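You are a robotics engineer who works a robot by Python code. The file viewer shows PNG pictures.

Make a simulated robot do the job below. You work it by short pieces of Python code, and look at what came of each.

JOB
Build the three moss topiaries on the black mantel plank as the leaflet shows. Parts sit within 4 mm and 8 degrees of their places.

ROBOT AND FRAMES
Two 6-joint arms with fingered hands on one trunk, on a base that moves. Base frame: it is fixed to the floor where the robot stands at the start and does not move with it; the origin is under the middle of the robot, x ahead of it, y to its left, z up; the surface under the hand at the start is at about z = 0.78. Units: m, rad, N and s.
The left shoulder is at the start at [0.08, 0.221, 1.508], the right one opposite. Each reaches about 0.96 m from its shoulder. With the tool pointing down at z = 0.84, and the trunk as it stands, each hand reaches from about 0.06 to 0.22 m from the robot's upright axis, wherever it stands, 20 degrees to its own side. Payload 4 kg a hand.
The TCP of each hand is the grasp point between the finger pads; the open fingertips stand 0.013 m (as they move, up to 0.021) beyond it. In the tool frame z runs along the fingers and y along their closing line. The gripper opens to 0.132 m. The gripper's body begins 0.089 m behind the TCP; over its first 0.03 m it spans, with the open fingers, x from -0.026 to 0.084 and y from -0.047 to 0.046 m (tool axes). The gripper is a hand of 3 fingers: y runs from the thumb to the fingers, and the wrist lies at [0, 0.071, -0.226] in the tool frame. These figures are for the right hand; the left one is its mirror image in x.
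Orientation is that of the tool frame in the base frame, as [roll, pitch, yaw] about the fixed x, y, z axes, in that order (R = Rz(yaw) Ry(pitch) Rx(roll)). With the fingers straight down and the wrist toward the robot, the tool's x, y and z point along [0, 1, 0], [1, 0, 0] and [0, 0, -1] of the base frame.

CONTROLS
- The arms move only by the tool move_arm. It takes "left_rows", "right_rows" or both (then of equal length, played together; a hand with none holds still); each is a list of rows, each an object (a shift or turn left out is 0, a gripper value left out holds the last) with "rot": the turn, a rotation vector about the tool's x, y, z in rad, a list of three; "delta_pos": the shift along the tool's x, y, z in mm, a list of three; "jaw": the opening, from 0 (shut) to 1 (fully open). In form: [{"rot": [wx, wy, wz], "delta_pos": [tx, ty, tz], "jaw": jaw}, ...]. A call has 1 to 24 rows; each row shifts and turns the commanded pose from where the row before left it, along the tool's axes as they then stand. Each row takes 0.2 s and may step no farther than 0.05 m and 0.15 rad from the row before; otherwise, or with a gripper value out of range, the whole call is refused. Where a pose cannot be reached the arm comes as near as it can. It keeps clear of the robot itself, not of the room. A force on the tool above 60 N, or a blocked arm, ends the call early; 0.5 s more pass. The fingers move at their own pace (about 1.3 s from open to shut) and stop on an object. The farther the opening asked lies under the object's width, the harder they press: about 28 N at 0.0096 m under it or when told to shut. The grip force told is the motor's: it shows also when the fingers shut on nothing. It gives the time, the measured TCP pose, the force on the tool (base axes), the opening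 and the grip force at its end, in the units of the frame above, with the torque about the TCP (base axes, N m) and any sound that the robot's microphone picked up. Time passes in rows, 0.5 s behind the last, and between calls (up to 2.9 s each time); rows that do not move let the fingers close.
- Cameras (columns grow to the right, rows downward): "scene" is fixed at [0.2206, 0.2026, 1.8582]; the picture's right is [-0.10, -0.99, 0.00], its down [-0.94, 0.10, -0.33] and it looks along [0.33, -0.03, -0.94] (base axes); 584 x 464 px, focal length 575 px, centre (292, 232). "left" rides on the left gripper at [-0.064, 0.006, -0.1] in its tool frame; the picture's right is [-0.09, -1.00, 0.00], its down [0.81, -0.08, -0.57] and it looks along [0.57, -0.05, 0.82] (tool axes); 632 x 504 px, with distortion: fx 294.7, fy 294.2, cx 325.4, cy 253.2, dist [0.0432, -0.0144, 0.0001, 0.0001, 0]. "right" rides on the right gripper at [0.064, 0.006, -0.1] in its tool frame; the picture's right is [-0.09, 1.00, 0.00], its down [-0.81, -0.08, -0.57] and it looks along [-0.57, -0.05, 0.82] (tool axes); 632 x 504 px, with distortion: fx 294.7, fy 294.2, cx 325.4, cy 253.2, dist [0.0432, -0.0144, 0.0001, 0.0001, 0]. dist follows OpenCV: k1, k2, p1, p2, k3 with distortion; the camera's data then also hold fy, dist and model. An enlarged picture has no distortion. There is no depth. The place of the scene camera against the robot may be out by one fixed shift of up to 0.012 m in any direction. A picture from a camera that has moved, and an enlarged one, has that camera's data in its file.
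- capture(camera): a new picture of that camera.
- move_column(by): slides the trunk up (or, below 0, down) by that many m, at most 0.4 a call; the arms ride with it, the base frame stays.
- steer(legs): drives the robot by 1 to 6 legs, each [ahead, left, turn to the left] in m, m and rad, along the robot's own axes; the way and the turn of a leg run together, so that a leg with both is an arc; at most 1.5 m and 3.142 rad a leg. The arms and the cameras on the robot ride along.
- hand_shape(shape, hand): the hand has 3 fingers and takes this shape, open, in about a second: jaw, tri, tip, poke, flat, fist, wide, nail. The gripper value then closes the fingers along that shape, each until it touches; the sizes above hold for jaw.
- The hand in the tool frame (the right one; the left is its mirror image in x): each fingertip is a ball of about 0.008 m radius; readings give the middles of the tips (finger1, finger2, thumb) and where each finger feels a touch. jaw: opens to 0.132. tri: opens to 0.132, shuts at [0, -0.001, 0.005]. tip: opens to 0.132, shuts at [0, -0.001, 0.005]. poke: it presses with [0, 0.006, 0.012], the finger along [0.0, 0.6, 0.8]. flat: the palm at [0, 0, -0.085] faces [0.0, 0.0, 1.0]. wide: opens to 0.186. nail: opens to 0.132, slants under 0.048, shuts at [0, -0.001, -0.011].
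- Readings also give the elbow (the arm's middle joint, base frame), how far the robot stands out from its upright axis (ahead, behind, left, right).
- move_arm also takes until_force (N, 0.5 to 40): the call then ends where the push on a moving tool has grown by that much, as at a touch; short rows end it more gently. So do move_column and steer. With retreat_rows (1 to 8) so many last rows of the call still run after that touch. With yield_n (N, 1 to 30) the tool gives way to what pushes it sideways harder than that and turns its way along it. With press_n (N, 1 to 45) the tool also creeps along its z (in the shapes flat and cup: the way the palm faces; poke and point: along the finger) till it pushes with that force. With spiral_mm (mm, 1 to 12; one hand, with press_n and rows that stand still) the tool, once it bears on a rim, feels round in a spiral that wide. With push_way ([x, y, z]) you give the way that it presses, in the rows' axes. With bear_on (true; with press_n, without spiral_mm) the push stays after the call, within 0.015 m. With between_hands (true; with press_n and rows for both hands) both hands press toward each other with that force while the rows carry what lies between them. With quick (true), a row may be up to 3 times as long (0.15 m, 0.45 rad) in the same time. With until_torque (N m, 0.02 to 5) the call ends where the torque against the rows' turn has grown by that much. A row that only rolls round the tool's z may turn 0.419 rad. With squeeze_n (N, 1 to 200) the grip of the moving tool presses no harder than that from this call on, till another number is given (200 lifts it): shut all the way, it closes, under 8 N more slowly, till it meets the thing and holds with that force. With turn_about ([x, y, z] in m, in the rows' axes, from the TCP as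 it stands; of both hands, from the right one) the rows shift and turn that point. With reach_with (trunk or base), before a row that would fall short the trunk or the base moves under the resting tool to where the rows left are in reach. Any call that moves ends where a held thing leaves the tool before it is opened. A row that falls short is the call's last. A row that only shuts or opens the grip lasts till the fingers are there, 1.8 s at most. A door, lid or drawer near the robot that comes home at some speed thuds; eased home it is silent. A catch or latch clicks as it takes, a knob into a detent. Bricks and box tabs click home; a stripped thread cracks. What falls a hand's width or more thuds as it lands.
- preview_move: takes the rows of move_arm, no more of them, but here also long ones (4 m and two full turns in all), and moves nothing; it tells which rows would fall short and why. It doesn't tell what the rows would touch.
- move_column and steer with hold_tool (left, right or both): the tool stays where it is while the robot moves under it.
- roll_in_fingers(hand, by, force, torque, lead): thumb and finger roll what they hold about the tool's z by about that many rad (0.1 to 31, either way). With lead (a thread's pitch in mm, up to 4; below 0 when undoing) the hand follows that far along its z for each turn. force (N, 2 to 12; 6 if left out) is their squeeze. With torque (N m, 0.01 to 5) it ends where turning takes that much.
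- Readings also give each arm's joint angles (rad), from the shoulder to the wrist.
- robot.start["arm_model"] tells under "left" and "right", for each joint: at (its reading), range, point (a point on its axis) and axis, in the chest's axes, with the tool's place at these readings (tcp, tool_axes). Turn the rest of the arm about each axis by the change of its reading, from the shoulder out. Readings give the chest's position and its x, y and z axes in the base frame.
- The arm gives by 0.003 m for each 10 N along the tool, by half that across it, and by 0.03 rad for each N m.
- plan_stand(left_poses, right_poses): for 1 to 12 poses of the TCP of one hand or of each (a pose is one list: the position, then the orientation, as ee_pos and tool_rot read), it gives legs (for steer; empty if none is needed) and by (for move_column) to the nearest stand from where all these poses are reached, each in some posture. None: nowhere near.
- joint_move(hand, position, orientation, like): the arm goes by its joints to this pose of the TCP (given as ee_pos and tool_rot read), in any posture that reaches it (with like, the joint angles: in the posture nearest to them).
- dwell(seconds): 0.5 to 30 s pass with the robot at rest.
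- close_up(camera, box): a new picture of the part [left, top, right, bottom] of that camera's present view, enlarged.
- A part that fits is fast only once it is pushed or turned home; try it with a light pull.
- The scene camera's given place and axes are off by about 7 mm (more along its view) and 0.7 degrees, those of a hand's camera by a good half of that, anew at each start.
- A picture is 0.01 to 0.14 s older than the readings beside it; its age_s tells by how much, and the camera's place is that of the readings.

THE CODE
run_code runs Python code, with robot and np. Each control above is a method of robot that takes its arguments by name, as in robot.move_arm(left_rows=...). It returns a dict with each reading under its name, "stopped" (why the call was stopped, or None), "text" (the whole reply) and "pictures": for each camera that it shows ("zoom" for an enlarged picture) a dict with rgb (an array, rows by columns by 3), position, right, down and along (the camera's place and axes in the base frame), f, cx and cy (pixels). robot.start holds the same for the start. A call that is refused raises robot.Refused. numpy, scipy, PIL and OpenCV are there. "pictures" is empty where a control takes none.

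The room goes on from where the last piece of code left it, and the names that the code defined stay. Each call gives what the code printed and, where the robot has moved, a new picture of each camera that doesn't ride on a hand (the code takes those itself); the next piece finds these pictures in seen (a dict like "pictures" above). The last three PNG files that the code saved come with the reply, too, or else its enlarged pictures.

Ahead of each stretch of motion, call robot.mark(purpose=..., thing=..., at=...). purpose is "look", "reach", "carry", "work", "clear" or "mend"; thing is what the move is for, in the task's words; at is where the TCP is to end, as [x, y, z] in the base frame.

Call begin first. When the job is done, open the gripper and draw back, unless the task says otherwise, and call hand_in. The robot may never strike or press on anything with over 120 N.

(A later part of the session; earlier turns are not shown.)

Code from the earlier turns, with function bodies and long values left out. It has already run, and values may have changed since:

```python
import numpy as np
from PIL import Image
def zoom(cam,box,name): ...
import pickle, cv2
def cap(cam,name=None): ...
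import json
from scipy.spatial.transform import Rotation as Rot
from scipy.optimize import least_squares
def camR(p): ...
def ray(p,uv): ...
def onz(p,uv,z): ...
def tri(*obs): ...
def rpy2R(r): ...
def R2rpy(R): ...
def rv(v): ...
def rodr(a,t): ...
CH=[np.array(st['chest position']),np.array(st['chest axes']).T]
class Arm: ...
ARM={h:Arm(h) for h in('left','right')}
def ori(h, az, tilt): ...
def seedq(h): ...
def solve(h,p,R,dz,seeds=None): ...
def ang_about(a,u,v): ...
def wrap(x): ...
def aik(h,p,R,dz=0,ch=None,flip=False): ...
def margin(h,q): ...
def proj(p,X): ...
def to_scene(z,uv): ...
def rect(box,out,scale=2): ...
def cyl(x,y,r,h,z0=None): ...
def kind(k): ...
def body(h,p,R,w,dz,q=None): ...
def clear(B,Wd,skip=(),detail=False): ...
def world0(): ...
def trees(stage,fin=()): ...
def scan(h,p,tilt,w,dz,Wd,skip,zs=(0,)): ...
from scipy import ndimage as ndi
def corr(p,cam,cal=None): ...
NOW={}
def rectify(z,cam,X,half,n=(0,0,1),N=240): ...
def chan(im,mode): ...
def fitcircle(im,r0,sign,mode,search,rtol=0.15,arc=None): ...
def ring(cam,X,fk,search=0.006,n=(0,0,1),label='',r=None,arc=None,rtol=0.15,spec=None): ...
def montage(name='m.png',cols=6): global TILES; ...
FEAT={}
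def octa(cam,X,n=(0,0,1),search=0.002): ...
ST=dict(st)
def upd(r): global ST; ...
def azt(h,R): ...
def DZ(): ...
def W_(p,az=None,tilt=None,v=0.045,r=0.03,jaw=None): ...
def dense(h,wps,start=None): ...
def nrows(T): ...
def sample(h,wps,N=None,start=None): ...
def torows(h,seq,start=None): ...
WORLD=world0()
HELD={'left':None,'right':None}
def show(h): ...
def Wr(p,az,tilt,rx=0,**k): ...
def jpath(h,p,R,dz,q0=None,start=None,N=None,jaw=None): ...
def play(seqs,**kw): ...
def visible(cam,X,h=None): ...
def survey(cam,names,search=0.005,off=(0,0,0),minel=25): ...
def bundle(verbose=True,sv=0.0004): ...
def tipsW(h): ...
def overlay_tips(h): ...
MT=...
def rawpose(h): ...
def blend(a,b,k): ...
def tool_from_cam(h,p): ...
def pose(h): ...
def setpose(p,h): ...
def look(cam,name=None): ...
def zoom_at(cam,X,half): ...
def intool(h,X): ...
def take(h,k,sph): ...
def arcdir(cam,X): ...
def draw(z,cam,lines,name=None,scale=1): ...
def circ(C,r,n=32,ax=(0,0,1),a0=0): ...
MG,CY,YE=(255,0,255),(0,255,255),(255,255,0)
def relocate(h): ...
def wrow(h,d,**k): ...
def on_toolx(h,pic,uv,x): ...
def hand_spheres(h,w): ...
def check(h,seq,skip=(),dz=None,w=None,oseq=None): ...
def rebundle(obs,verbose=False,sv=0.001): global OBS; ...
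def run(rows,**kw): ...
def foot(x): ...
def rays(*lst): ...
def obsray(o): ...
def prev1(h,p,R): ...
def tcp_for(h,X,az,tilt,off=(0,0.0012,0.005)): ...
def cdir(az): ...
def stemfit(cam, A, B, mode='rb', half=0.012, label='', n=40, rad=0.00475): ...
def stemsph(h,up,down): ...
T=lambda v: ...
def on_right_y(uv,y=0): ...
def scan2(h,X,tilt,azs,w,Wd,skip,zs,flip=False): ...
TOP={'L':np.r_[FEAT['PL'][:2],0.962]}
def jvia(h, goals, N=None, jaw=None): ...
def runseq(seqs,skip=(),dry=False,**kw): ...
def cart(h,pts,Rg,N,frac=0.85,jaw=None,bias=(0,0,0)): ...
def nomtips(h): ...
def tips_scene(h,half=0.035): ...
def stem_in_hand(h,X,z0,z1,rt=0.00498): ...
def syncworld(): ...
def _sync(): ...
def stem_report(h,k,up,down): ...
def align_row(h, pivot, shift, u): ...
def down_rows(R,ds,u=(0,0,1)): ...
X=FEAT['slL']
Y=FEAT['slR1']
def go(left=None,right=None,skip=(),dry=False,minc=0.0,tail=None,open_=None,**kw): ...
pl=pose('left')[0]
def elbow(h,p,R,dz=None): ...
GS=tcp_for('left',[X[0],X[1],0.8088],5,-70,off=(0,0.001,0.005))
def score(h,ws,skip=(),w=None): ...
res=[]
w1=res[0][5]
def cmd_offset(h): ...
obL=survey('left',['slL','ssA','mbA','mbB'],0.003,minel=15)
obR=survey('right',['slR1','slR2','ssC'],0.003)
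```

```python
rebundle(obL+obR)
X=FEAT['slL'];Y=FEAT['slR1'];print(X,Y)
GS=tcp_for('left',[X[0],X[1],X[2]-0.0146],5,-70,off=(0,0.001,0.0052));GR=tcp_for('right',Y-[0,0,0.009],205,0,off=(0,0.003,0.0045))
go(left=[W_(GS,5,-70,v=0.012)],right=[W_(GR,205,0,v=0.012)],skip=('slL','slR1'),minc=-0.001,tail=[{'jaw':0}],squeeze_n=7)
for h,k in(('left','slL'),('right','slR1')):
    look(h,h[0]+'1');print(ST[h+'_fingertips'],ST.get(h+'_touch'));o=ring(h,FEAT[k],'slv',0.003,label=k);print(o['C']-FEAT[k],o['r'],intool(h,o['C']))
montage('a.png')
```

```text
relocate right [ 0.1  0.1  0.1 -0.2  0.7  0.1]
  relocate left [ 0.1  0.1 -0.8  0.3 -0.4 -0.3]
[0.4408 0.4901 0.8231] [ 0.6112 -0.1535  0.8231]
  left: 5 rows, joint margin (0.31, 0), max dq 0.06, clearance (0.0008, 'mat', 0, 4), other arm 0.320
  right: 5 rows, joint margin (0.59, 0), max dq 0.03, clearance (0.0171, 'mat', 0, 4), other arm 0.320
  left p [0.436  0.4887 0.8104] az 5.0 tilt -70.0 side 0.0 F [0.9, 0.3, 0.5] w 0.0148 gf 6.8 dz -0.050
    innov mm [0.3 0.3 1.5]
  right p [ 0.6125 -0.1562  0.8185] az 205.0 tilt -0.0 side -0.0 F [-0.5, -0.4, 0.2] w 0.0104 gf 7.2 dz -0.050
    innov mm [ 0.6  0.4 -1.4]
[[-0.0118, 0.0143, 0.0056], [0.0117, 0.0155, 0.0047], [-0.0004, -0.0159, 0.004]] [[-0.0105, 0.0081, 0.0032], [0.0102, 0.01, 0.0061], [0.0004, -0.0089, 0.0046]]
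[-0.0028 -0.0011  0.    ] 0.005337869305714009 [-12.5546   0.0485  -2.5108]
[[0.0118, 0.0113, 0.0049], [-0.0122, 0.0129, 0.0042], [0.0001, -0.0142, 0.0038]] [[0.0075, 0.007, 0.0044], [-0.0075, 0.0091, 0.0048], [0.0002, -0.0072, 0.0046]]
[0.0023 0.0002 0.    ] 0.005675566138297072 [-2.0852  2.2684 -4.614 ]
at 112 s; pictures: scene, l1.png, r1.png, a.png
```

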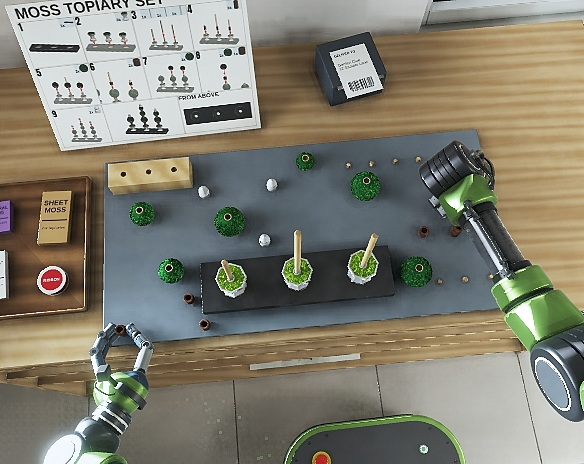

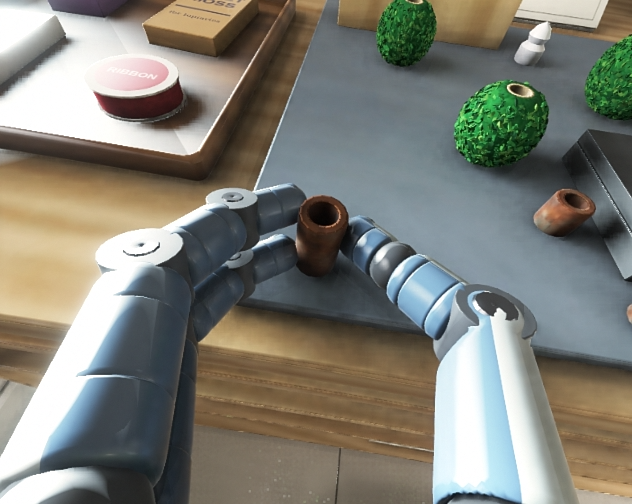

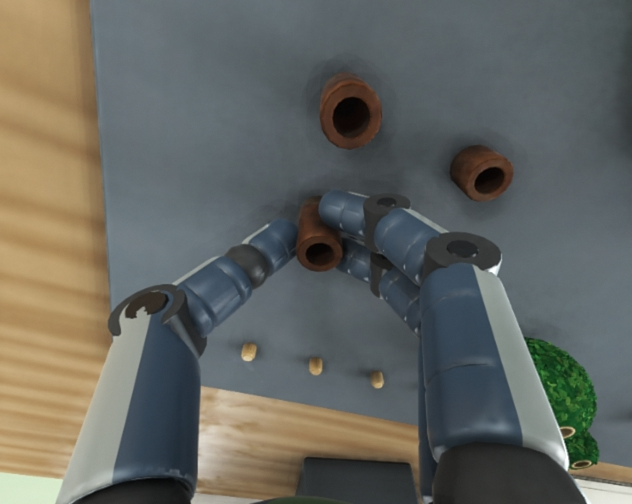

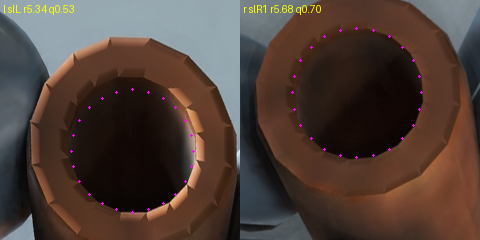

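```python
from scipy.spatial import ConvexHull
PROF={'sl':[(0.0085,0),(0.009,-0.0006),(0.009,-0.0344),(0.0085,-0.035)],'ss':[(0.0085,0),(0.009,-0.0006),(0.009,-0.0174),(0.0085,-0.018)],
      'dow':[(0.0038,0),(0.00497,-0.0013),(0.00497,-0.03)]}
def axis_of(x): 
    u=np.array([x[3],x[4],1.]);return u/np.linalg.norm(u)
def finger_mask(h,c,uv,depth):
    # True where a point is hidden by (or very near) that hand's fingers
    m=np.zeros(len(uv),bool)
    for hh in([h] if h in MT else list(MT)):
        p,R=pose(hh);S=hand_spheres(hh,ST[hh+'_grip_width'])[:21 if h in MT else None];S=np.r_[S,(S[:18]+S[3:21])/2];Cn=p+S[:,:3]@R.T
        d=(Cn-c['position'])@c['along'];ok=d>0.02;U=proj(c,Cn[ok]);rr=S[ok,3]*1.12/d[ok]*c['f']
        m|=((np.linalg.norm(uv[:,None]-U[None],axis=2)<rr[None])&(d[ok][None]<depth[:,None]+0.004)).any(1)
    return m
def silfit(cams,prof,x0,sig,inner=None,open_end=False,wins=(1.8,1.0,0.5,0.35),label='',pad=0.004,mode=None,hide=None):
    # x = top centre (3), tilt (2); sig = prior widths; wins in mm
    x0=np.array(x0,float);x=x0.copy();L=-prof[-1][1];views=[];t=np.linspace(0,2*np.pi,72,endpoint=False)
    def pts3(x,r,zz,a):
        u=axis_of(x);e1=np.array([1.,0,0]);e1-=u*(u@e1);e1/=np.linalg.norm(e1);e2=np.cross(u,e1)
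        return x[:3]+zz[:,None]*u+r[:,None]*(np.cos(a)[:,None]*e1+np.sin(a)[:,None]*e2)
    for cam in cams:
        M=x0[:3]-axis_of(x0)*L/2;vd=M-NOW[cam]['position'];sn=np.linalg.norm(np.cross(vd/np.linalg.norm(vd),axis_of(x0)))
        z=zoom_at(cam,M,L/2*sn+max(r for r,_ in prof)+pad);c=corr(z,cam);f=z['rgb'].astype(float);lum=f.mean(2)
        F=np.dstack([np.log(lum+10)*0.5,(f[...,0]-f[...,1])/(lum+20)*1.5,(f[...,1]-f[...,2])/(lum+20)*1.5]);F=ndi.gaussian_filter(F,(1.2,1.2,0))
        views.append((cam,z,c,np.gradient(F,axis=1),np.gradient(F,axis=0)))
    r_=np.repeat([a for a,_ in prof],72);z_=np.repeat([b for _,b in prof],72);a_=np.tile(t,len(prof))
    for win in wins:
        data=[]
        for cam,z,c,gx,gy in views:
            U=proj(c,pts3(x,r_,z_,a_));sc=c['f']/((x[:3]-c['position'])@c['along'])/1000
            if len(prof)<=4: hv=ConvexHull(U).vertices;segs=list(zip(hv,np.roll(hv,-1)))
            else:
                segs=[];polys=[]
                for j in range(len(prof)-1):
                    hv=ConvexHull(U[72*j:72*j+144]).vertices+72*j;segs+=list(zip(hv,np.roll(hv,-1)));polys.append(U[hv].astype(np.float32))
            S=[];Nn=[]
            for i,j in segs:
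                d=U[j]-U[i];l=np.linalg.norm(d);n=max(int(l/sc/0.7),1)
                if open_end and z_[i]==z_[j]==prof[-1][1]:continue
                for s in(np.arange(n)+.5)/n:
                    nn=np.array([d[1],-d[0]])/l
                    if len(prof)>4 and any(cv2.pointPolygonTest(pg,tuple(map(float,U[i]+d*s+nn*0.7)),False)>0 for pg in polys):continue
                    S.append((r_[i]+(r_[j]-r_[i])*s,z_[i]+(z_[j]-z_[i])*s,a_[i]+wrap(a_[j]-a_[i])*s));Nn.append(nn)
            if inner:
                Ui=proj(c,pts3(x,np.full(72,inner[0]),np.full(72,inner[1]),t))
                for i in range(0,72,2):
                    d=Ui[(i+1)%72]-Ui[i-1];S.append((inner[0],inner[1],t[i]));Nn.append(np.array([d[1],-d[0]])/np.linalg.norm(d))
            S=np.array(S);Nn=np.array(Nn);Q=pts3(x,*S.T);U=proj(c,Q);H,Wi=gx.shape[:2]
            ok=~finger_mask(cam,c,U,(Q-c['position'])@c['along'])&(U[:,0]>3)&(U[:,0]<Wi-3)&(U[:,1]>3)&(U[:,1]<H-3)
            if hide is not None: ok&=~hide(c,U)
            S,Nn,U=S[ok],Nn[ok],U[ok];o=np.linspace(-win*sc,win*sc,61);PX=U[:,None,:]-0.5+o[None,:,None]*Nn[:,None,:]
            g=np.sqrt(sum((ndi.map_coordinates(gx[...,k],[PX[...,1],PX[...,0]],order=1)*Nn[:,:1]+ndi.map_coordinates(gy[...,k],[PX[...,1],PX[...,0]],order=1)*Nn[:,1:])**2 for k in range(3)))
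            j=(g*np.exp(-0.25*(o/o[-1])**2)).argmax(1);gm=g.max(1);ok=(j>0)&(j<60)&(gm>0.25*np.median(gm))
            data.append((c,S[ok],Nn[ok],(U+o[j][:,None]*Nn)[ok],sc))
        def res(y):
            e=np.concatenate([((proj(c,pts3(y,*S.T))-Eg)*Nn).sum(1)/sc for c,S,Nn,Eg,sc in data])/(win*0.35)
            return np.r_[np.sign(e)*np.sqrt(np.log1p(e*e))*0.6,(y-x0)/np.array(sig)]
        x=least_squares(res,x,x_scale=[1e-3]*3+[0.03]*2).x
    inl=[]
    for (cam,z,c,_,_),(c,S,Nn,Eg,sc) in zip(views,data):
        e=((proj(c,pts3(x,*S.T))-Eg)*Nn).sum(1)/sc;inl.append((round(float(np.mean(np.abs(e)<0.15)),2),len(e)))
        im=draw(z,cam,[(pts3(x,*S.T)[::2],MG)]);T_=np.zeros((504,632,3),np.uint8);T_[:im.shape[0],:im.shape[1]]=im;BIG.append(T_)
    print('  fit',label,'top',x[:3],'tilt deg',np.round(np.degrees(x[3:]),1),'moved mm',np.round((x-x0)[:3]*1000,1),'inliers',inl)
    return x
BIG=[]
def big(name='b.png',cols=2):
    global BIG
    T=BIG+[np.zeros_like(BIG[0])]*(-len(BIG)%min(cols,len(BIG)));cols=min(cols,len(BIG))
    Image.fromarray(np.vstack([np.hstack(T[i:i+cols]) for i in range(0,len(T),cols)])).save(name);BIG=[]
look('scene');INN_=(0.00556,-0.0003)
x=silfit(['right'],PROF['sl'],[*FEAT['slR2'],0,0],[0.002,0.002,0.002,0.05,0.05],inner=INN_,label='standing slR2')
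xR=silfit(['right'],PROF['sl'],[*(FEAT['slR1']+[0.0015,0,0]),0,0],[0.002,0.002,0.001,0.06,0.06],inner=INN_,label='right')
xL=silfit(['left','scene'],PROF['sl'],[*(FEAT['slL']+[-0.002,-0.001,0]),-0.04,-0.02],[0.002,0.002,0.001,0.06,0.06],inner=INN_,label='left');big('a.png')
def stemtop(t,cams=('scene',),search=True,sz=0.0003,hide=None):
    X=TOP[t].copy();b=FEAT['P'+t]
    if search:
        # coarse search along the scene picture by colour
        z=zoom_at('scene',X,0.014);im,e1,e2,s=rectify(z,'scene',X,0.014);f=im.astype(float);m=(f[...,0]>f[...,2]+25)&(f[...,0]>f[...,1])
        vd=X-corr(z,'scene')['position'];d=np.array([vd@e1,vd@e2]);d/=np.linalg.norm(d);er=ndi.distance_transform_edt(np.pad(m,1))[1:-1,1:-1]*s>0.0043
        yy,xx=np.nonzero(er);pr=xx*d[0]+yy*d[1];k=pr>pr.max()-3;X=X+(xx[k].mean()-119.5)*s*e1+(yy[k].mean()-119.5)*s*e2-0.0006*(d[0]*e1+d[1]*e2)
    tl=(X-b)[:2]/(X-b)[2]
    x=silfit(list(cams),PROF['dow'],[*X,*tl],[0.002,0.002,sz,0.003,0.003],open_end=True,label='stem '+t,hide=hide)
    return x[:3]
for t in 'LMR':TOP[t]=stemtop(t);print(t,(TOP[t]-FEAT['P'+t])*1000)
big('b.png',3)
```

```text
fit standing slR2 top [ 0.5623 -0.161   0.8257] tilt deg [-0.4 -0.2] moved mm [-1.1 -0.4  2.6] inliers [(0.84, 122)]
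  fit right top [ 0.6124 -0.1537  0.8249] tilt deg [0.1 2.4] moved mm [-0.3 -0.2  1.8] inliers [(0.86, 111)]
  fit left top [0.4389 0.489  0.8231] tilt deg [-3.1 -2. ] moved mm [ 0.2 -0.1  0. ] inliers [(0.7, 117), (0.76, 104)]
  fit stem L top [0.5014 0.2784 0.962 ] tilt deg [-0.9 -0.4] moved mm [ 0.8  0.7 -0. ] inliers [(0.98, 59)]
L [ -0.7155  -0.1684 100.7843]
  fit stem M top [0.5002 0.1585 1.071 ] tilt deg [-0.5 -0.1] moved mm [0.8 0.3 0. ] inliers [(1.0, 61)]
M [ -1.0019  -0.3572 209.7976]
  fit stem R top [0.4993 0.0387 1.021 ] tilt deg [-0.4  0.1] moved mm [ 0.7 -0.1  0. ] inliers [(1.0, 62)]
R [ -0.4112  -0.0447 159.7941]
at 112 s; pictures: a.png, b.png
```

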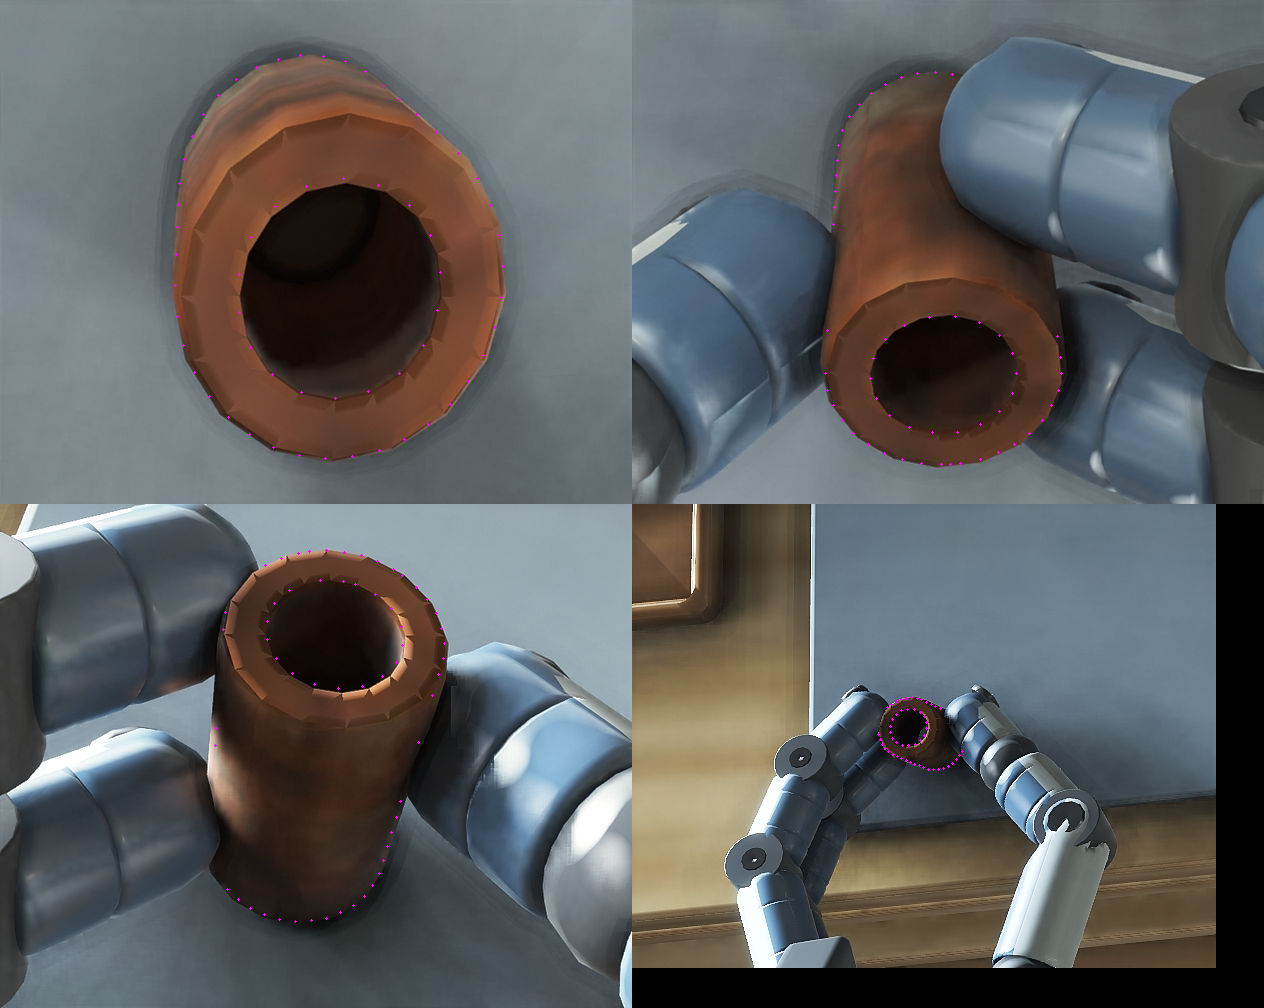

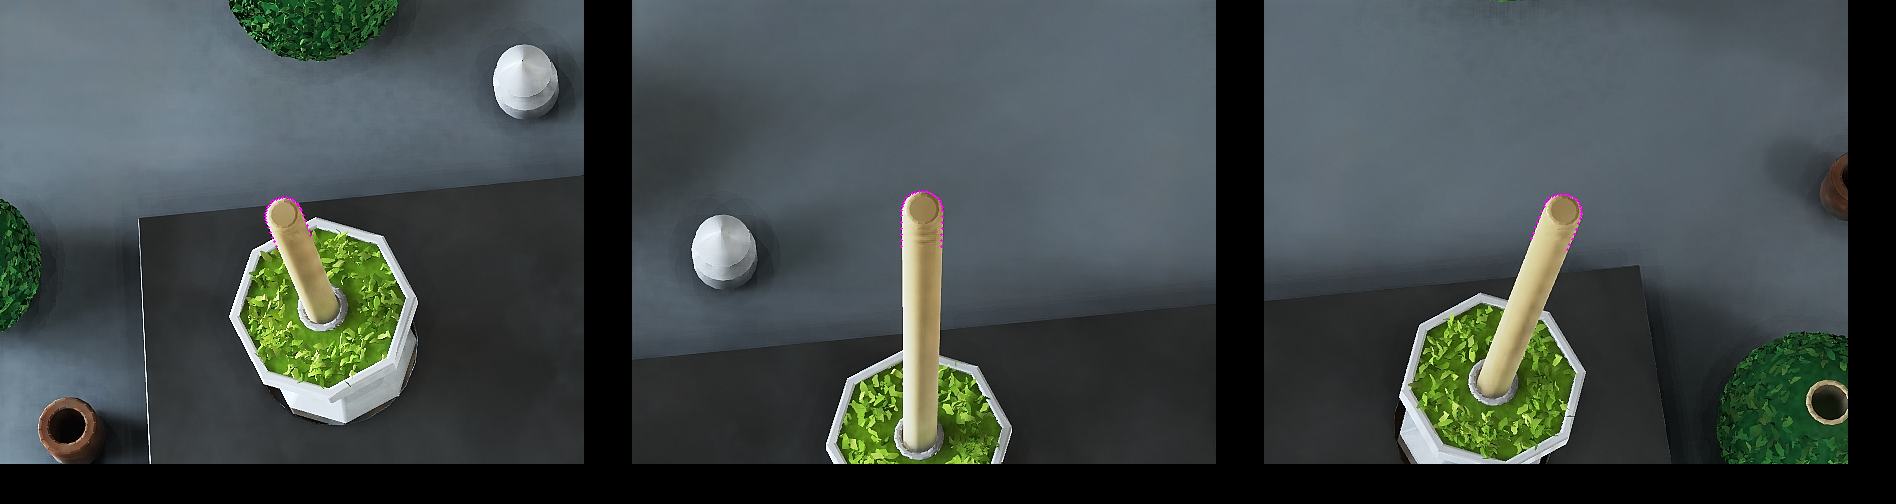

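```python
PART={}
def setpart(h,x,L):
    p,R=pose(h);PART[h]=dict(top=R.T@(x[:3]-p),u=R.T@axis_of(x),L=L);print('  in hand',h,'top',PART[h]['top']*1000,'u',PART[h]['u'],'bottom',(PART[h]['top']-PART[h]['u']*L)*1000)
def partx(h):
    p,R=pose(h);u=R@PART[h]['u'];return np.r_[p+R@PART[h]['top'],u[:2]/u[2]]
def partsph(h,r):
    Q=PART[h];n=max(int(Q['L']/r),1)
    return [(*(Q['top']-Q['u']*t),r) for t in(np.linspace(r,Q['L']-r,n) if Q['L']>2*r else [Q['L']/2])]
def upright(h,az,tilt):
    R=ori(h,az,tilt);return rv(np.cross(R@PART[h]['u'],[0,0,1.]))@R
def Wp(h,bottom,az,tilt,**k):
    R=upright(h,az,tilt);Q=PART[h];w=W_(np.array(bottom)-R@(Q['top']-Q['u']*Q['L']),az,tilt,**k);w['res']=Rot.from_matrix(ori(h,az,tilt).T@R).as_rotvec();return w
setpart('left',xL,0.035);setpart('right',xR,0.035)
take('left','slL',partsph('left',0.009));take('right','slR1',partsph('right',0.009))
pl,pr=pose('left')[0],pose('right')[0];up=np.array([0,0,1.])
wL=[W_(pl+[0,0,0.03],v=0.012,r=0.012),Wp('left',[0.515,0.44,0.99],352,-70,r=0.07),Wp('left',[0.515,0.22,1.095],337,-70,r=0.04),Wp('left',TOP['M']+up*0.008,335,-70,v=0.025)]
wR=[W_(pr+[0,0,0.03],v=0.012,r=0.012),Wp('right',[0.53,-0.03,1.04],245,0,r=0.04),Wp('right',TOP['R']+up*0.008,255,0,v=0.025)]
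print(score('left',wL,('mat',)))
robot.mark(purpose='carry',thing='long sleeves',at=list(wL[-1]['p']))
go(left=wL,right=wR,skip=('mat',))
look('left','l1');look('right','r1');look('scene')
```

```text
in hand left top [-12.9102   0.0609  -1.6627] u [-0.918  -0.0303 -0.3955] bottom [19.2191  1.1199 12.179 ]
  in hand right top [-0.932   2.3444 -6.4255] u [-0.019   0.0364 -0.9992] bottom [-0.2686  1.0706 28.545 ]
(0.15, 0.008, 0.2043, 16)
  left: 16 rows, joint margin (0.15, 7), max dq 0.16, clearance (0.008, 'DM', 50, 15), other arm 0.051
  right: 16 rows, joint margin (0.25, 11), max dq 0.14, clearance (0.008, 'DR', 50, 15), other arm 0.035
  left p [0.4967 0.16   1.1018] az 338.9 tilt -66.6 side -1.6 F [0.3, -0.3, 0.5] w 0.0152 gf 6.8 dz -0.050
    innov mm [-0.2  1.3  1.1]
  right p [0.5011 0.0376 1.0573] az 255.1 tilt 1.1 side 2.1 F [0.0, 0.2, -0.9] w 0.0104 gf 7.2 dz -0.050
    innov mm [-0.1  0.9 -0.7]
at 115 s; pictures: scene, l1.png, r1.png
```

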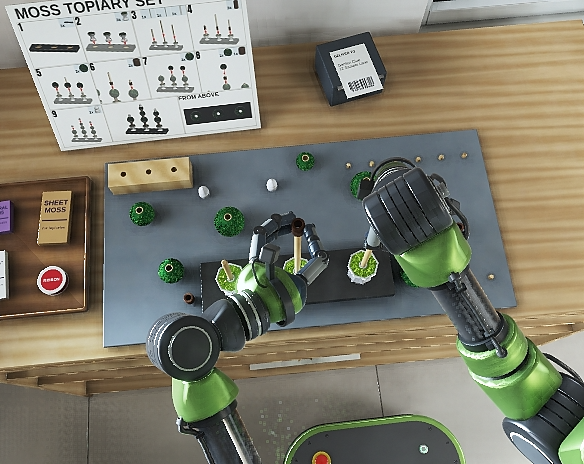

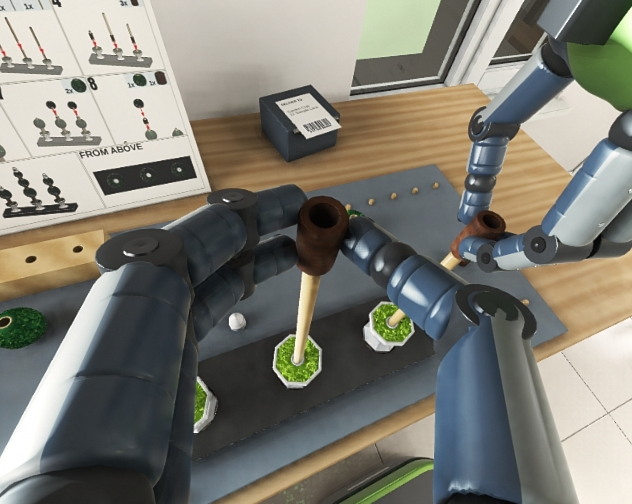

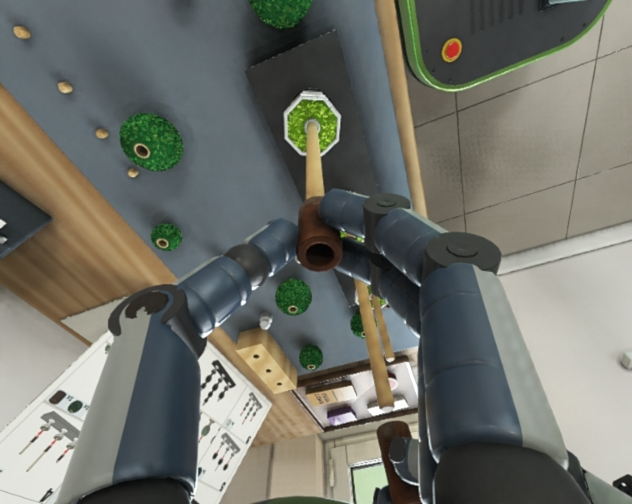

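```python
def lateral(cam,h,t,prof,inner=None,seg=(0.016,0.05),own_sig=0.0006):
    # offset of stem top from the held part's bottom centre, across the view of cam
    x0=partx(h);s=own_sig if cam==h else 0.0015
    x=silfit([cam],prof,x0,[s,s,s*0.7,0.02,0.02],inner=inner,label='%s part in %s'%(h,cam),pad=0.006)
    B=x[:3]-axis_of(x)*PART[h]['L'];T_=TOP[t];u=(T_-FEAT['P'+t]);u/=u[2]
    f=stemfit(cam,T_-u*seg[0],T_-u*seg[1],rad=0.005,half=0.010,label=t);A=(f['A']+f['B'])/2+u*(seg[0]+seg[1])/2
    sd=f['sd'].copy();sd[2]=0;sd/=np.linalg.norm(sd);d=(A-B)@sd
    # same bearing from the camera means no offset, whatever the ranges
    o=f['o'];a=(A-o)[:2];b=(B-o)[:2];d=(a/np.linalg.norm(a)-b/np.linalg.norm(b))@sd[:2]*np.linalg.norm(a)
    print('  %s: across %s -> %.2f mm; stem r %.2f, stem off map %.2f; by map'%(cam,sd[:2],d*1000,f['r']*1000,(A-T_)@sd*1000),(T_-B)*1000)
    return sd[:2],d,x,B
def solve_off(ms,prior,sp=0.001):
    A=np.array([m[0] for m in ms]+[[1,0],[0,1]]);b=np.array([m[1] for m in ms]+list(prior[:2]));w=np.array([1/0.00025]*len(ms)+[1/sp]*2)
    return np.linalg.lstsq(A*w[:,None],b*w,rcond=None)[0]
mL=[lateral('left','left','M',PROF['sl'],INN_),lateral('right','left','M',PROF['sl'],seg=(0.004,0.035)),lateral('scene','left','M',PROF['sl'],INN_,seg=(0.035,0.08))]
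mR=[lateral('right','right','R',PROF['sl'],INN_),lateral('left','right','R',PROF['sl'],seg=(0.004,0.03))]
dL_=solve_off(mL,TOP['M']-mL[0][3]);dR_=solve_off(mR,TOP['R']-mR[0][3]);print(dL_*1000,dR_*1000)
big('b.png',3);montage('a.png')
```

```text
fit left part in left top [0.4993 0.1595 1.1148] tilt deg [-2.6  0.4] moved mm [-1.   0.2  0.2] inliers [(0.86, 116)]
  left: across [-0.5212 -0.8534] -> -0.14 mm; stem r 4.92, stem off map -1.16; by map [-0.6497 -0.7984 -8.7933]
  fit left part in right top [0.4994 0.157  1.1157] tilt deg [-2.4  1.2] moved mm [-0.9 -2.3  1.2] inliers [(0.8, 100)]
  right: across [ 0.9923 -0.1241] -> 0.39 mm; stem r 4.90, stem off map 1.26; by map [-0.5793  2.2459 -9.7378]
  fit left part in scene top [0.4986 0.1585 1.1149] tilt deg [-2.6 -0.2] moved mm [-1.6 -0.9  0.4] inliers [(0.83, 114)]
  scene: across [-0.1321 -0.9912] -> 0.18 mm; stem r 5.02, stem off map 0.13; by map [-0.0022 -0.0549 -8.9354]
  fit right part in right top [0.4989 0.0385 1.064 ] tilt deg [-0.1 -0.2] moved mm [-0.1 -0.   0.3] inliers [(0.75, 114)]
  right: across [ 0.9467 -0.3221] -> 0.87 mm; stem r 4.98, stem off map 0.50; by map [ 0.3893 -0.0005 -8.04  ]
  fit right part in left top [0.4983 0.0419 1.0649] tilt deg [ 0.  -0.5] moved mm [-0.7  3.4  1.1] inliers [(0.74, 117)]
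  left: across [-0.9368 -0.3498] -> -0.30 mm; stem r 5.02, stem off map -0.63; by map [ 1.0087 -3.5876 -8.8551]
[ 0.3544 -0.1768] [ 0.6236 -0.6573]
at 115 s; pictures: b.png, a.png
```

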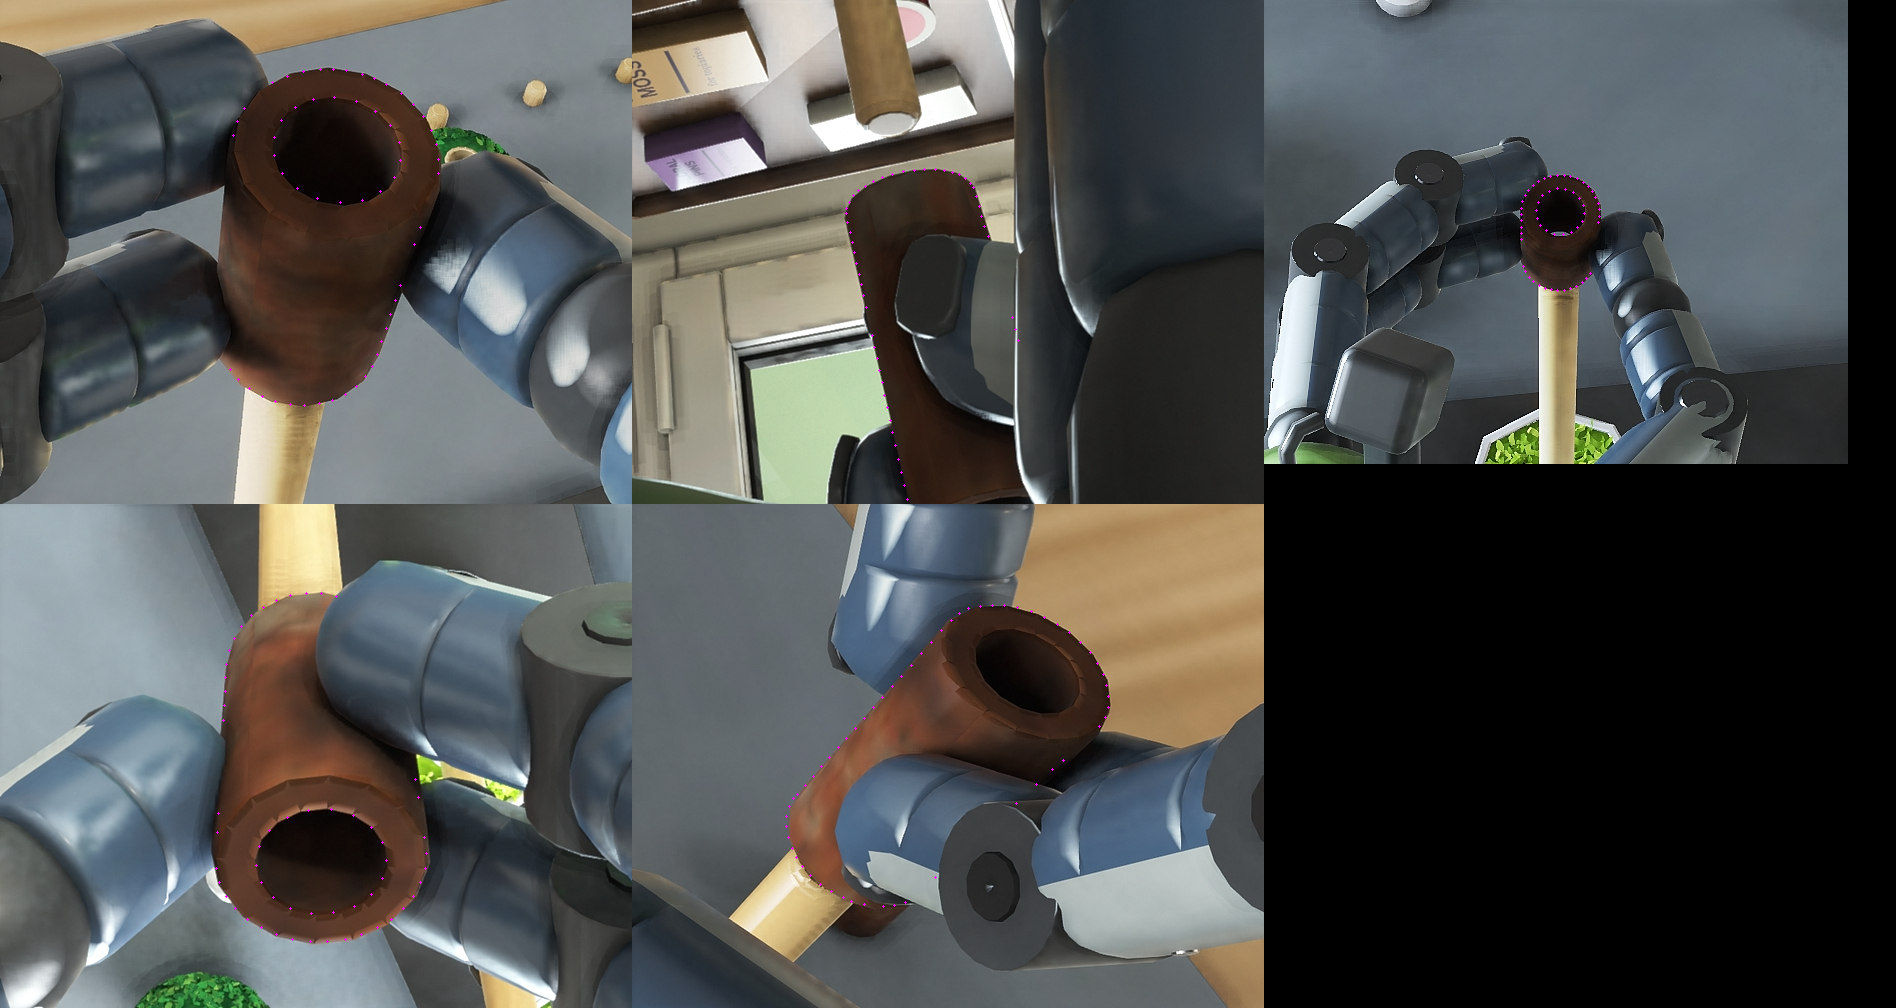

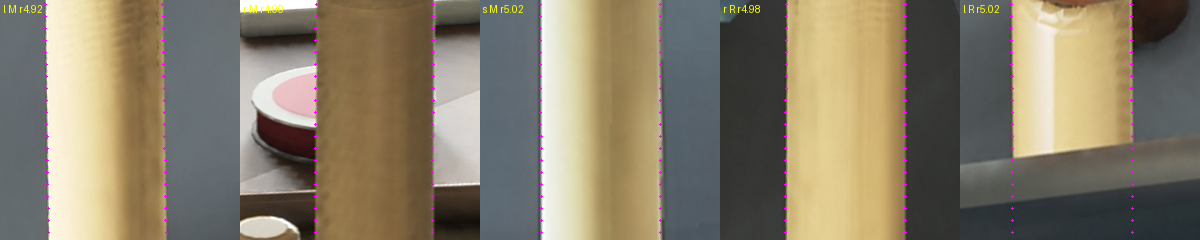

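```python
for k_ in('sl','ss'):PROF[k_]=[(r*1.014,z_) for r,z_ in PROF[k_]]
xl=(mL[0][2]+mL[2][2])/2;setpart('left',xl,0.035);setpart('right',mR[0][2],0.035)
def bottom(h):
    x=partx(h);return x[:3]-axis_of(x)*PART[h]['L']
def thread_rows(h,d,gap,depth=0.014):
    row,R2=align_row(h,bottom(h),[d[0],d[1],-(gap-0.004)],axis_of(partx(h)))
    return [row]+down_rows(R2,[2.5,2.5,3]+[(depth*1000-4)/2]*2)
r=run({'left':thread_rows('left',dL_,0.0088),'right':thread_rows('right',dR_,0.008)},until_force=3);show('left');show('right')
look('left','l1');look('right','r1');print(bottom('left')-TOP['M'],bottom('right')-TOP['R'])
```

```text
in hand left top [-12.7655  -0.777   -2.7411] u [-0.8999 -0.0444 -0.4339] bottom [18.73    0.777  12.4451]
  in hand right top [-0.8852  2.4549 -6.676 ] u [-0.0167  0.0364 -0.9992] bottom [-0.3004  1.1821 28.2959]
  left p [0.4982 0.1602 1.0796] az 340.5 tilt -64.2 side -2.5 F [-0.2, 0.0, 0.0] w 0.0152 gf 6.6 dz -0.050
  right p [0.5014 0.0369 1.0353] az 255.1 tilt 0.9 side 2.1 F [-0.3, 0.1, -0.7] w 0.0104 gf 7.0 dz -0.050
[ 0.0008  0.0002 -0.0137] [ 0.0002 -0.0005 -0.0139]
at 117 s; pictures: scene, l1.png, r1.png
```

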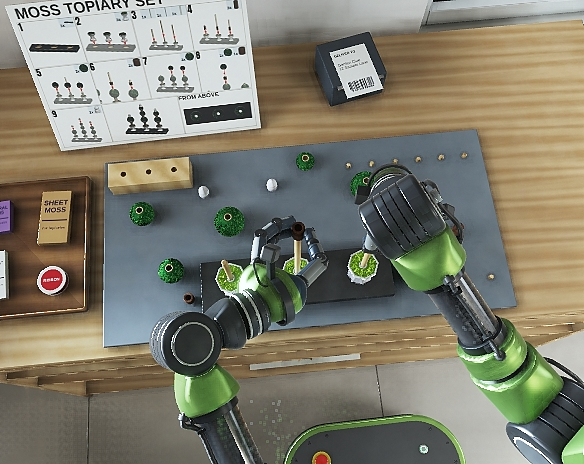

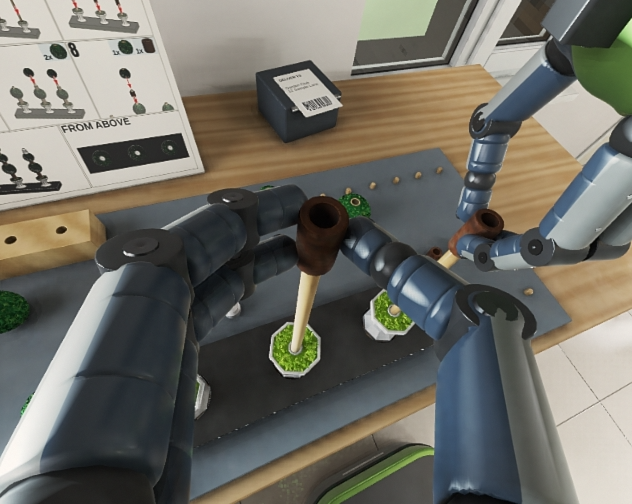

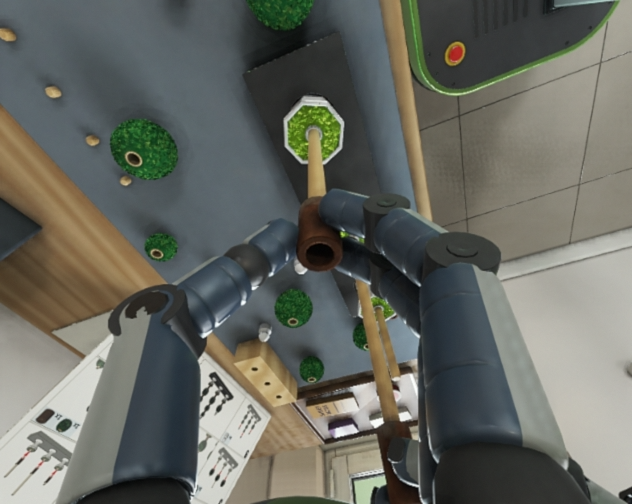

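```python
def keep(h,p,**k):
    az,t=azt(h,pose(h)[1]);w=W_(p,az,t,**k);w['res']=Rot.from_matrix(ori(h,az,t).T@pose(h)[1]).as_rotvec();return w
pl,pr=pose('left')[0],pose('right')[0]
d=FEAT['PM']-TOP['M'];dl=np.r_[d[:2]*0.8,0.8645-bottom('left')[2]]
robot.mark(purpose='carry',thing='long sleeves',at=list(pl+dl))
go(left=[keep('left',pl+dl,v=0.022)],right=[keep('right',[pr[0],pr[1],0.941],v=0.02)],skip=('DM','DR','TM'))
look('left','l1');look('right','r1');look('scene')
Image.fromarray(np.hstack([draw(zoom_at('right',FEAT['PM']+[0,0,0.0],0.05),'right',[(circ(FEAT['PM']+[0,0,0.001],0.0278,8,a0=np.radians(44)),MG)]),draw(zoom_at('left',FEAT['PM'],0.04),'left',[(circ(FEAT['PM']+[0,0,0.001],0.0278,8,a0=np.radians(44)),MG)])])).save('b.png')
```

```text
left: 11 rows, joint margin (0.37, 0), max dq 0.07, clearance (0.0348, 'TL', 15, 10), other arm 0.051
  right: 11 rows, joint margin (0.34, 0), max dq 0.02, clearance (0.051, 'TR', 50, 10), other arm 0.035
  left p [0.4993 0.1601 0.8869] az 340.4 tilt -64.2 side -2.5 F [-1.0, 0.7, 1.4] w 0.0155 gf 7.0 dz -0.050
    innov mm [ 1.  -2.   0.9]
  right p [0.5016 0.0368 0.941 ] az 255.1 tilt 0.9 side 2.1 F [-0.4, 0.6, -1.1] w 0.0097 gf 7.4 dz -0.050
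    innov mm [ 0.7 -0.7 -0.1]
at 120 s; pictures: scene, l1.png, r1.png, b.png
```

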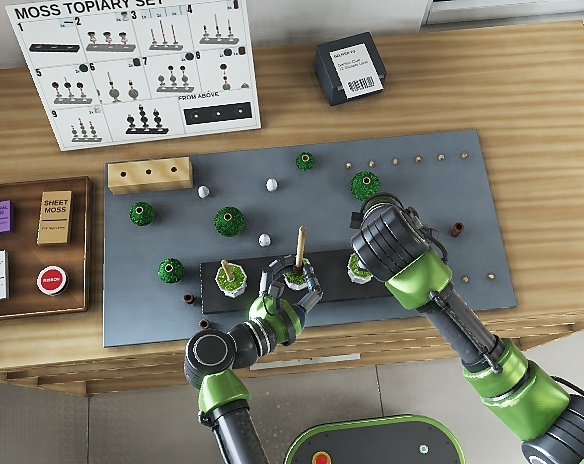

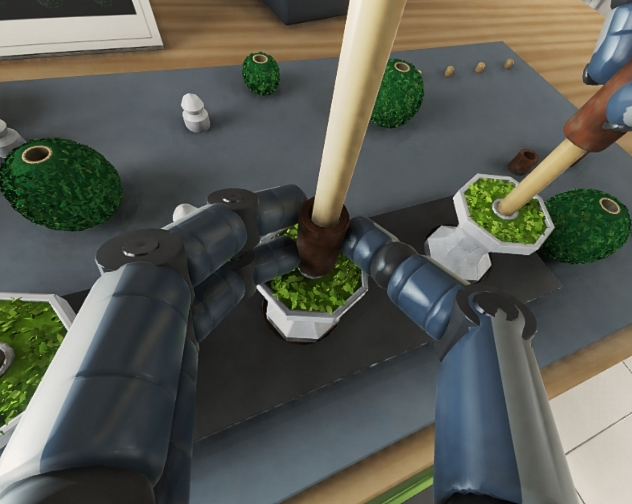

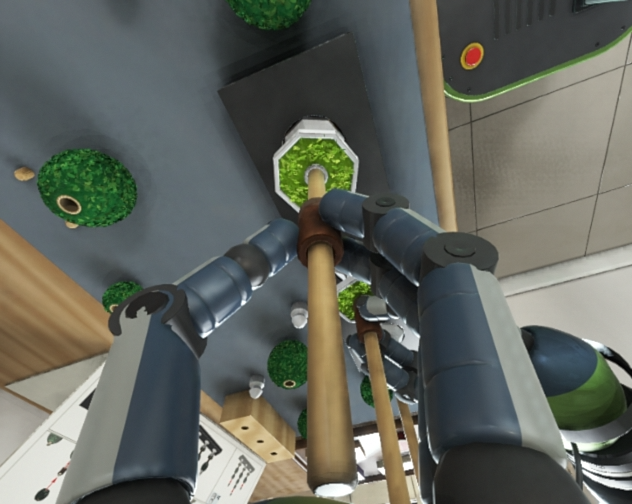

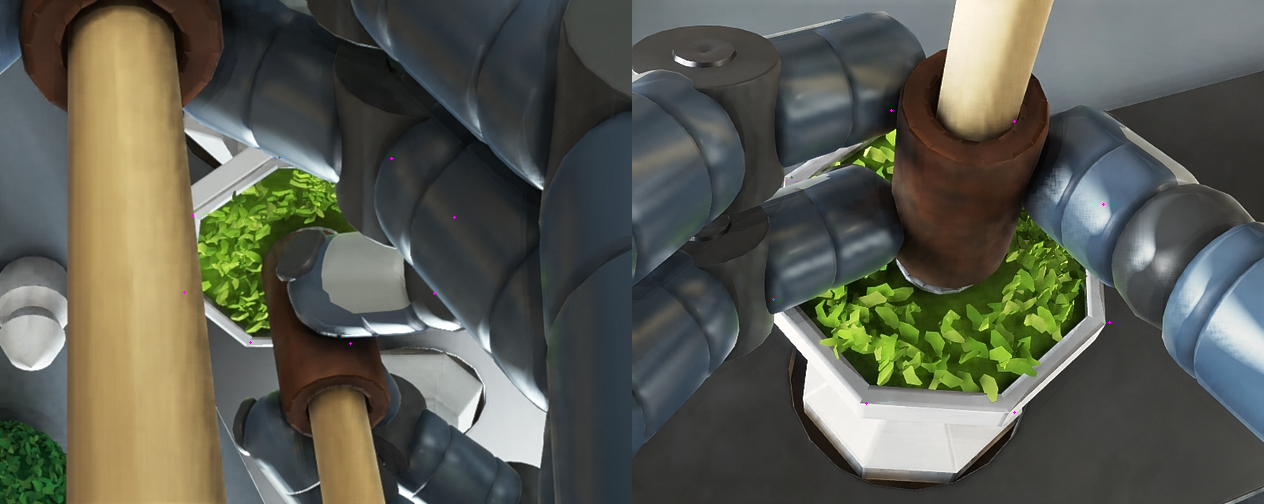

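```python
HELD['left']=HELD['right']=None
for t in 'MR':WORLD['S'+t]=cyl(*FEAT['P'+t][:2],0.0092,0.035,0.8613)
print(FEAT['lbA'],FEAT['lbB'],FEAT['lbC'])
for ti in(-52,-56):scan2('left',FEAT['lbA'],ti,(310,320,330,340),0.075,WORLD,('lbA',),(0.815,0.86))
scan2('left',FEAT['PM'],-53,(325,335,345,355),0.056,WORLD,('DM','SM'),(0.923,1.11))
for az in(325,335,345,355):print([np.round(elbow('left',tcp_for('left',[*FEAT['PM'][:2],z_],az,-53),ori('left',az,-53)),3) for z_ in(0.923,1.11)])
```

```text
[0.6269 0.2768 0.8416] [0.6712 0.0038 0.8416] [ 0.487  -0.0652  0.8416]
-52 310  | none | [ 0.65  0.88 -1.86 -0.15] (0.0291, 'TL', 17)
-52 320  | [ 0.57  0.95 -1.66 -0.15] (0.009, 'mat', 0) | [ 0.9   0.98 -1.79  0.04] (0.0229, 'DL', 21)
-52 330  | [ 0.84  1.04 -1.58  0.03] (0.0011, 'TL', 21) | [ 1.08  1.04 -1.67  0.18] (0.0048, 'DL', 22)
-52 340  | [ 1.01  1.1  -1.44  0.17] (-0.0137, 'DL', 22) | [ 1.22  1.08 -1.52  0.31] (-0.0137, 'DL', 22)
-56 310  | none | [ 0.55  0.91 -1.84 -0.24] (0.0256, 'TL', 17)
-56 320  | [ 0.45  0.99 -1.64 -0.26] (0.0066, 'TL', 21) | [ 0.85  1.02 -1.78 -0.05] (0.0228, 'DL', 21)
-56 330  | [ 0.78  1.08 -1.57 -0.06] (-0.0054, 'TL', 21) | [ 1.05  1.09 -1.66  0.1 ] (0.0055, 'DL', 22)
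-56 340  | [ 0.97  1.15 -1.43  0.07] (-0.015, 'DL', 22) | [ 1.19  1.13 -1.5   0.22] (-0.015, 'DL', 22)
-53 325  | [ 1.78  1.1  -1.74  0.43] (0.0317, 'DL', 15) | [ 2.23  1.25 -1.97  0.97] (0.1157, 'DR', 2)
-53 335  | [ 1.86  1.09 -1.54  0.52] (0.0389, 'DL', 15) | [ 2.32  1.14 -1.8   1.04] (0.1128, 'DR', 2)
-53 345  | [ 1.92  1.07 -1.32  0.63] (0.0445, 'TM', 0) | [ 2.39  1.01 -1.62  1.13] (0.1108, 'DR', 2)
-53 355  | [ 1.96  1.01 -1.07  0.77] (0.0445, 'TM', 0) | [ 2.44  0.85 -1.43  1.26] (0.1098, 'DR', 2)
[array([0.063, 0.216, 1.08 ]), array([0.105, 0.23 , 1.08 ])]
[array([0.032, 0.209, 1.083]), array([0.075, 0.22 , 1.079])]
[array([0.005, 0.207, 1.087]), array([0.047, 0.215, 1.081])]
[array([-0.018,  0.214,  1.093]), array([0.023, 0.217, 1.084])]
at 120 s; pictures: none, as the robot has not moved
```

```python
pl,pr=pose('left')[0],pose('right')[0];X=FEAT['lbA'];Y=FEAT['slR2']
GB=tcp_for('left',X-[0,0,0.0265],321,-53,off=(0,0.002,0.005))
wL=[W_(pl-cdir(340)*0.026+[0,0,0.03],343,-55,v=0.018,r=0.012),W_([0.49,0.235,1.0],340,-52,r=0.04,v=0.035),W_([0.61,0.29,0.98],324,-53,r=0.05,jaw=0.078),W_(GB+[0,0,0.05],321,-53,v=0.035)]
wR=[W_(pr+cdir(255)*0.05+[0,0,0.01],250,0,v=0.02,r=0.03),W_([Y[0],Y[1],0.90],235,0,r=0.03),W_([Y[0],Y[1],0.846],235,0,v=0.03)]
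print(score('left',wL,w=0.036))
robot.mark(purpose='reach',thing='last long sleeve and first large ball',at=[Y[0],Y[1],0.82])
go(left=wL,right=wR,open_=0.036)
look('left','l1');look('right','r1');look('scene')
obL=survey('left',['lbA','sb','lbB'],0.003,minel=15);obR=survey('right',['slR2','ssC','lbB'],0.003);montage('a.png')
```

```text
(0.08, 0.0092, 0.194, 13)
  left: 13 rows, joint margin (0.08, 8), max dq 0.22, clearance (0.0092, 'SM', 2, 0), other arm 0.064
  right: 13 rows, joint margin (0.52, 3), max dq 0.07, clearance (0.0057, 'DR', 23, 0), other arm 0.061
  left p [0.6228 0.2776 0.8684] az 321.0 tilt -53.1 side 0.0 F [-0.3, 0.6, -0.2] w 0.0773 gf 0.2 dz -0.049
    innov mm [ 0.6 -0.8  1.1]
  right p [ 0.5634 -0.1605  0.8456] az 235.0 tilt -0.0 side 0.1 F [1.6, -0.2, 0.7] w 0.0361 gf 0.0 dz -0.049
    innov mm [ 0.   0.6 -1.5]
  left lbA [0.6268 0.2782 0.8416] d [-0.158   1.3714] r 7.12 q 1.00
  left sb [0.7446 0.116  0.8175] d [-0.3081  1.8807] r 7.15 q 0.97
  right slR2 [ 0.5643 -0.1594  0.8231] d [0.9957 1.2641] r 5.61 q 0.89
  right ssC [ 0.5707 -0.0966  0.806 ] d [1.3735 1.1106] r 5.24 q 0.42
at 124 s; pictures: scene, l1.png, r1.png, a.png
```

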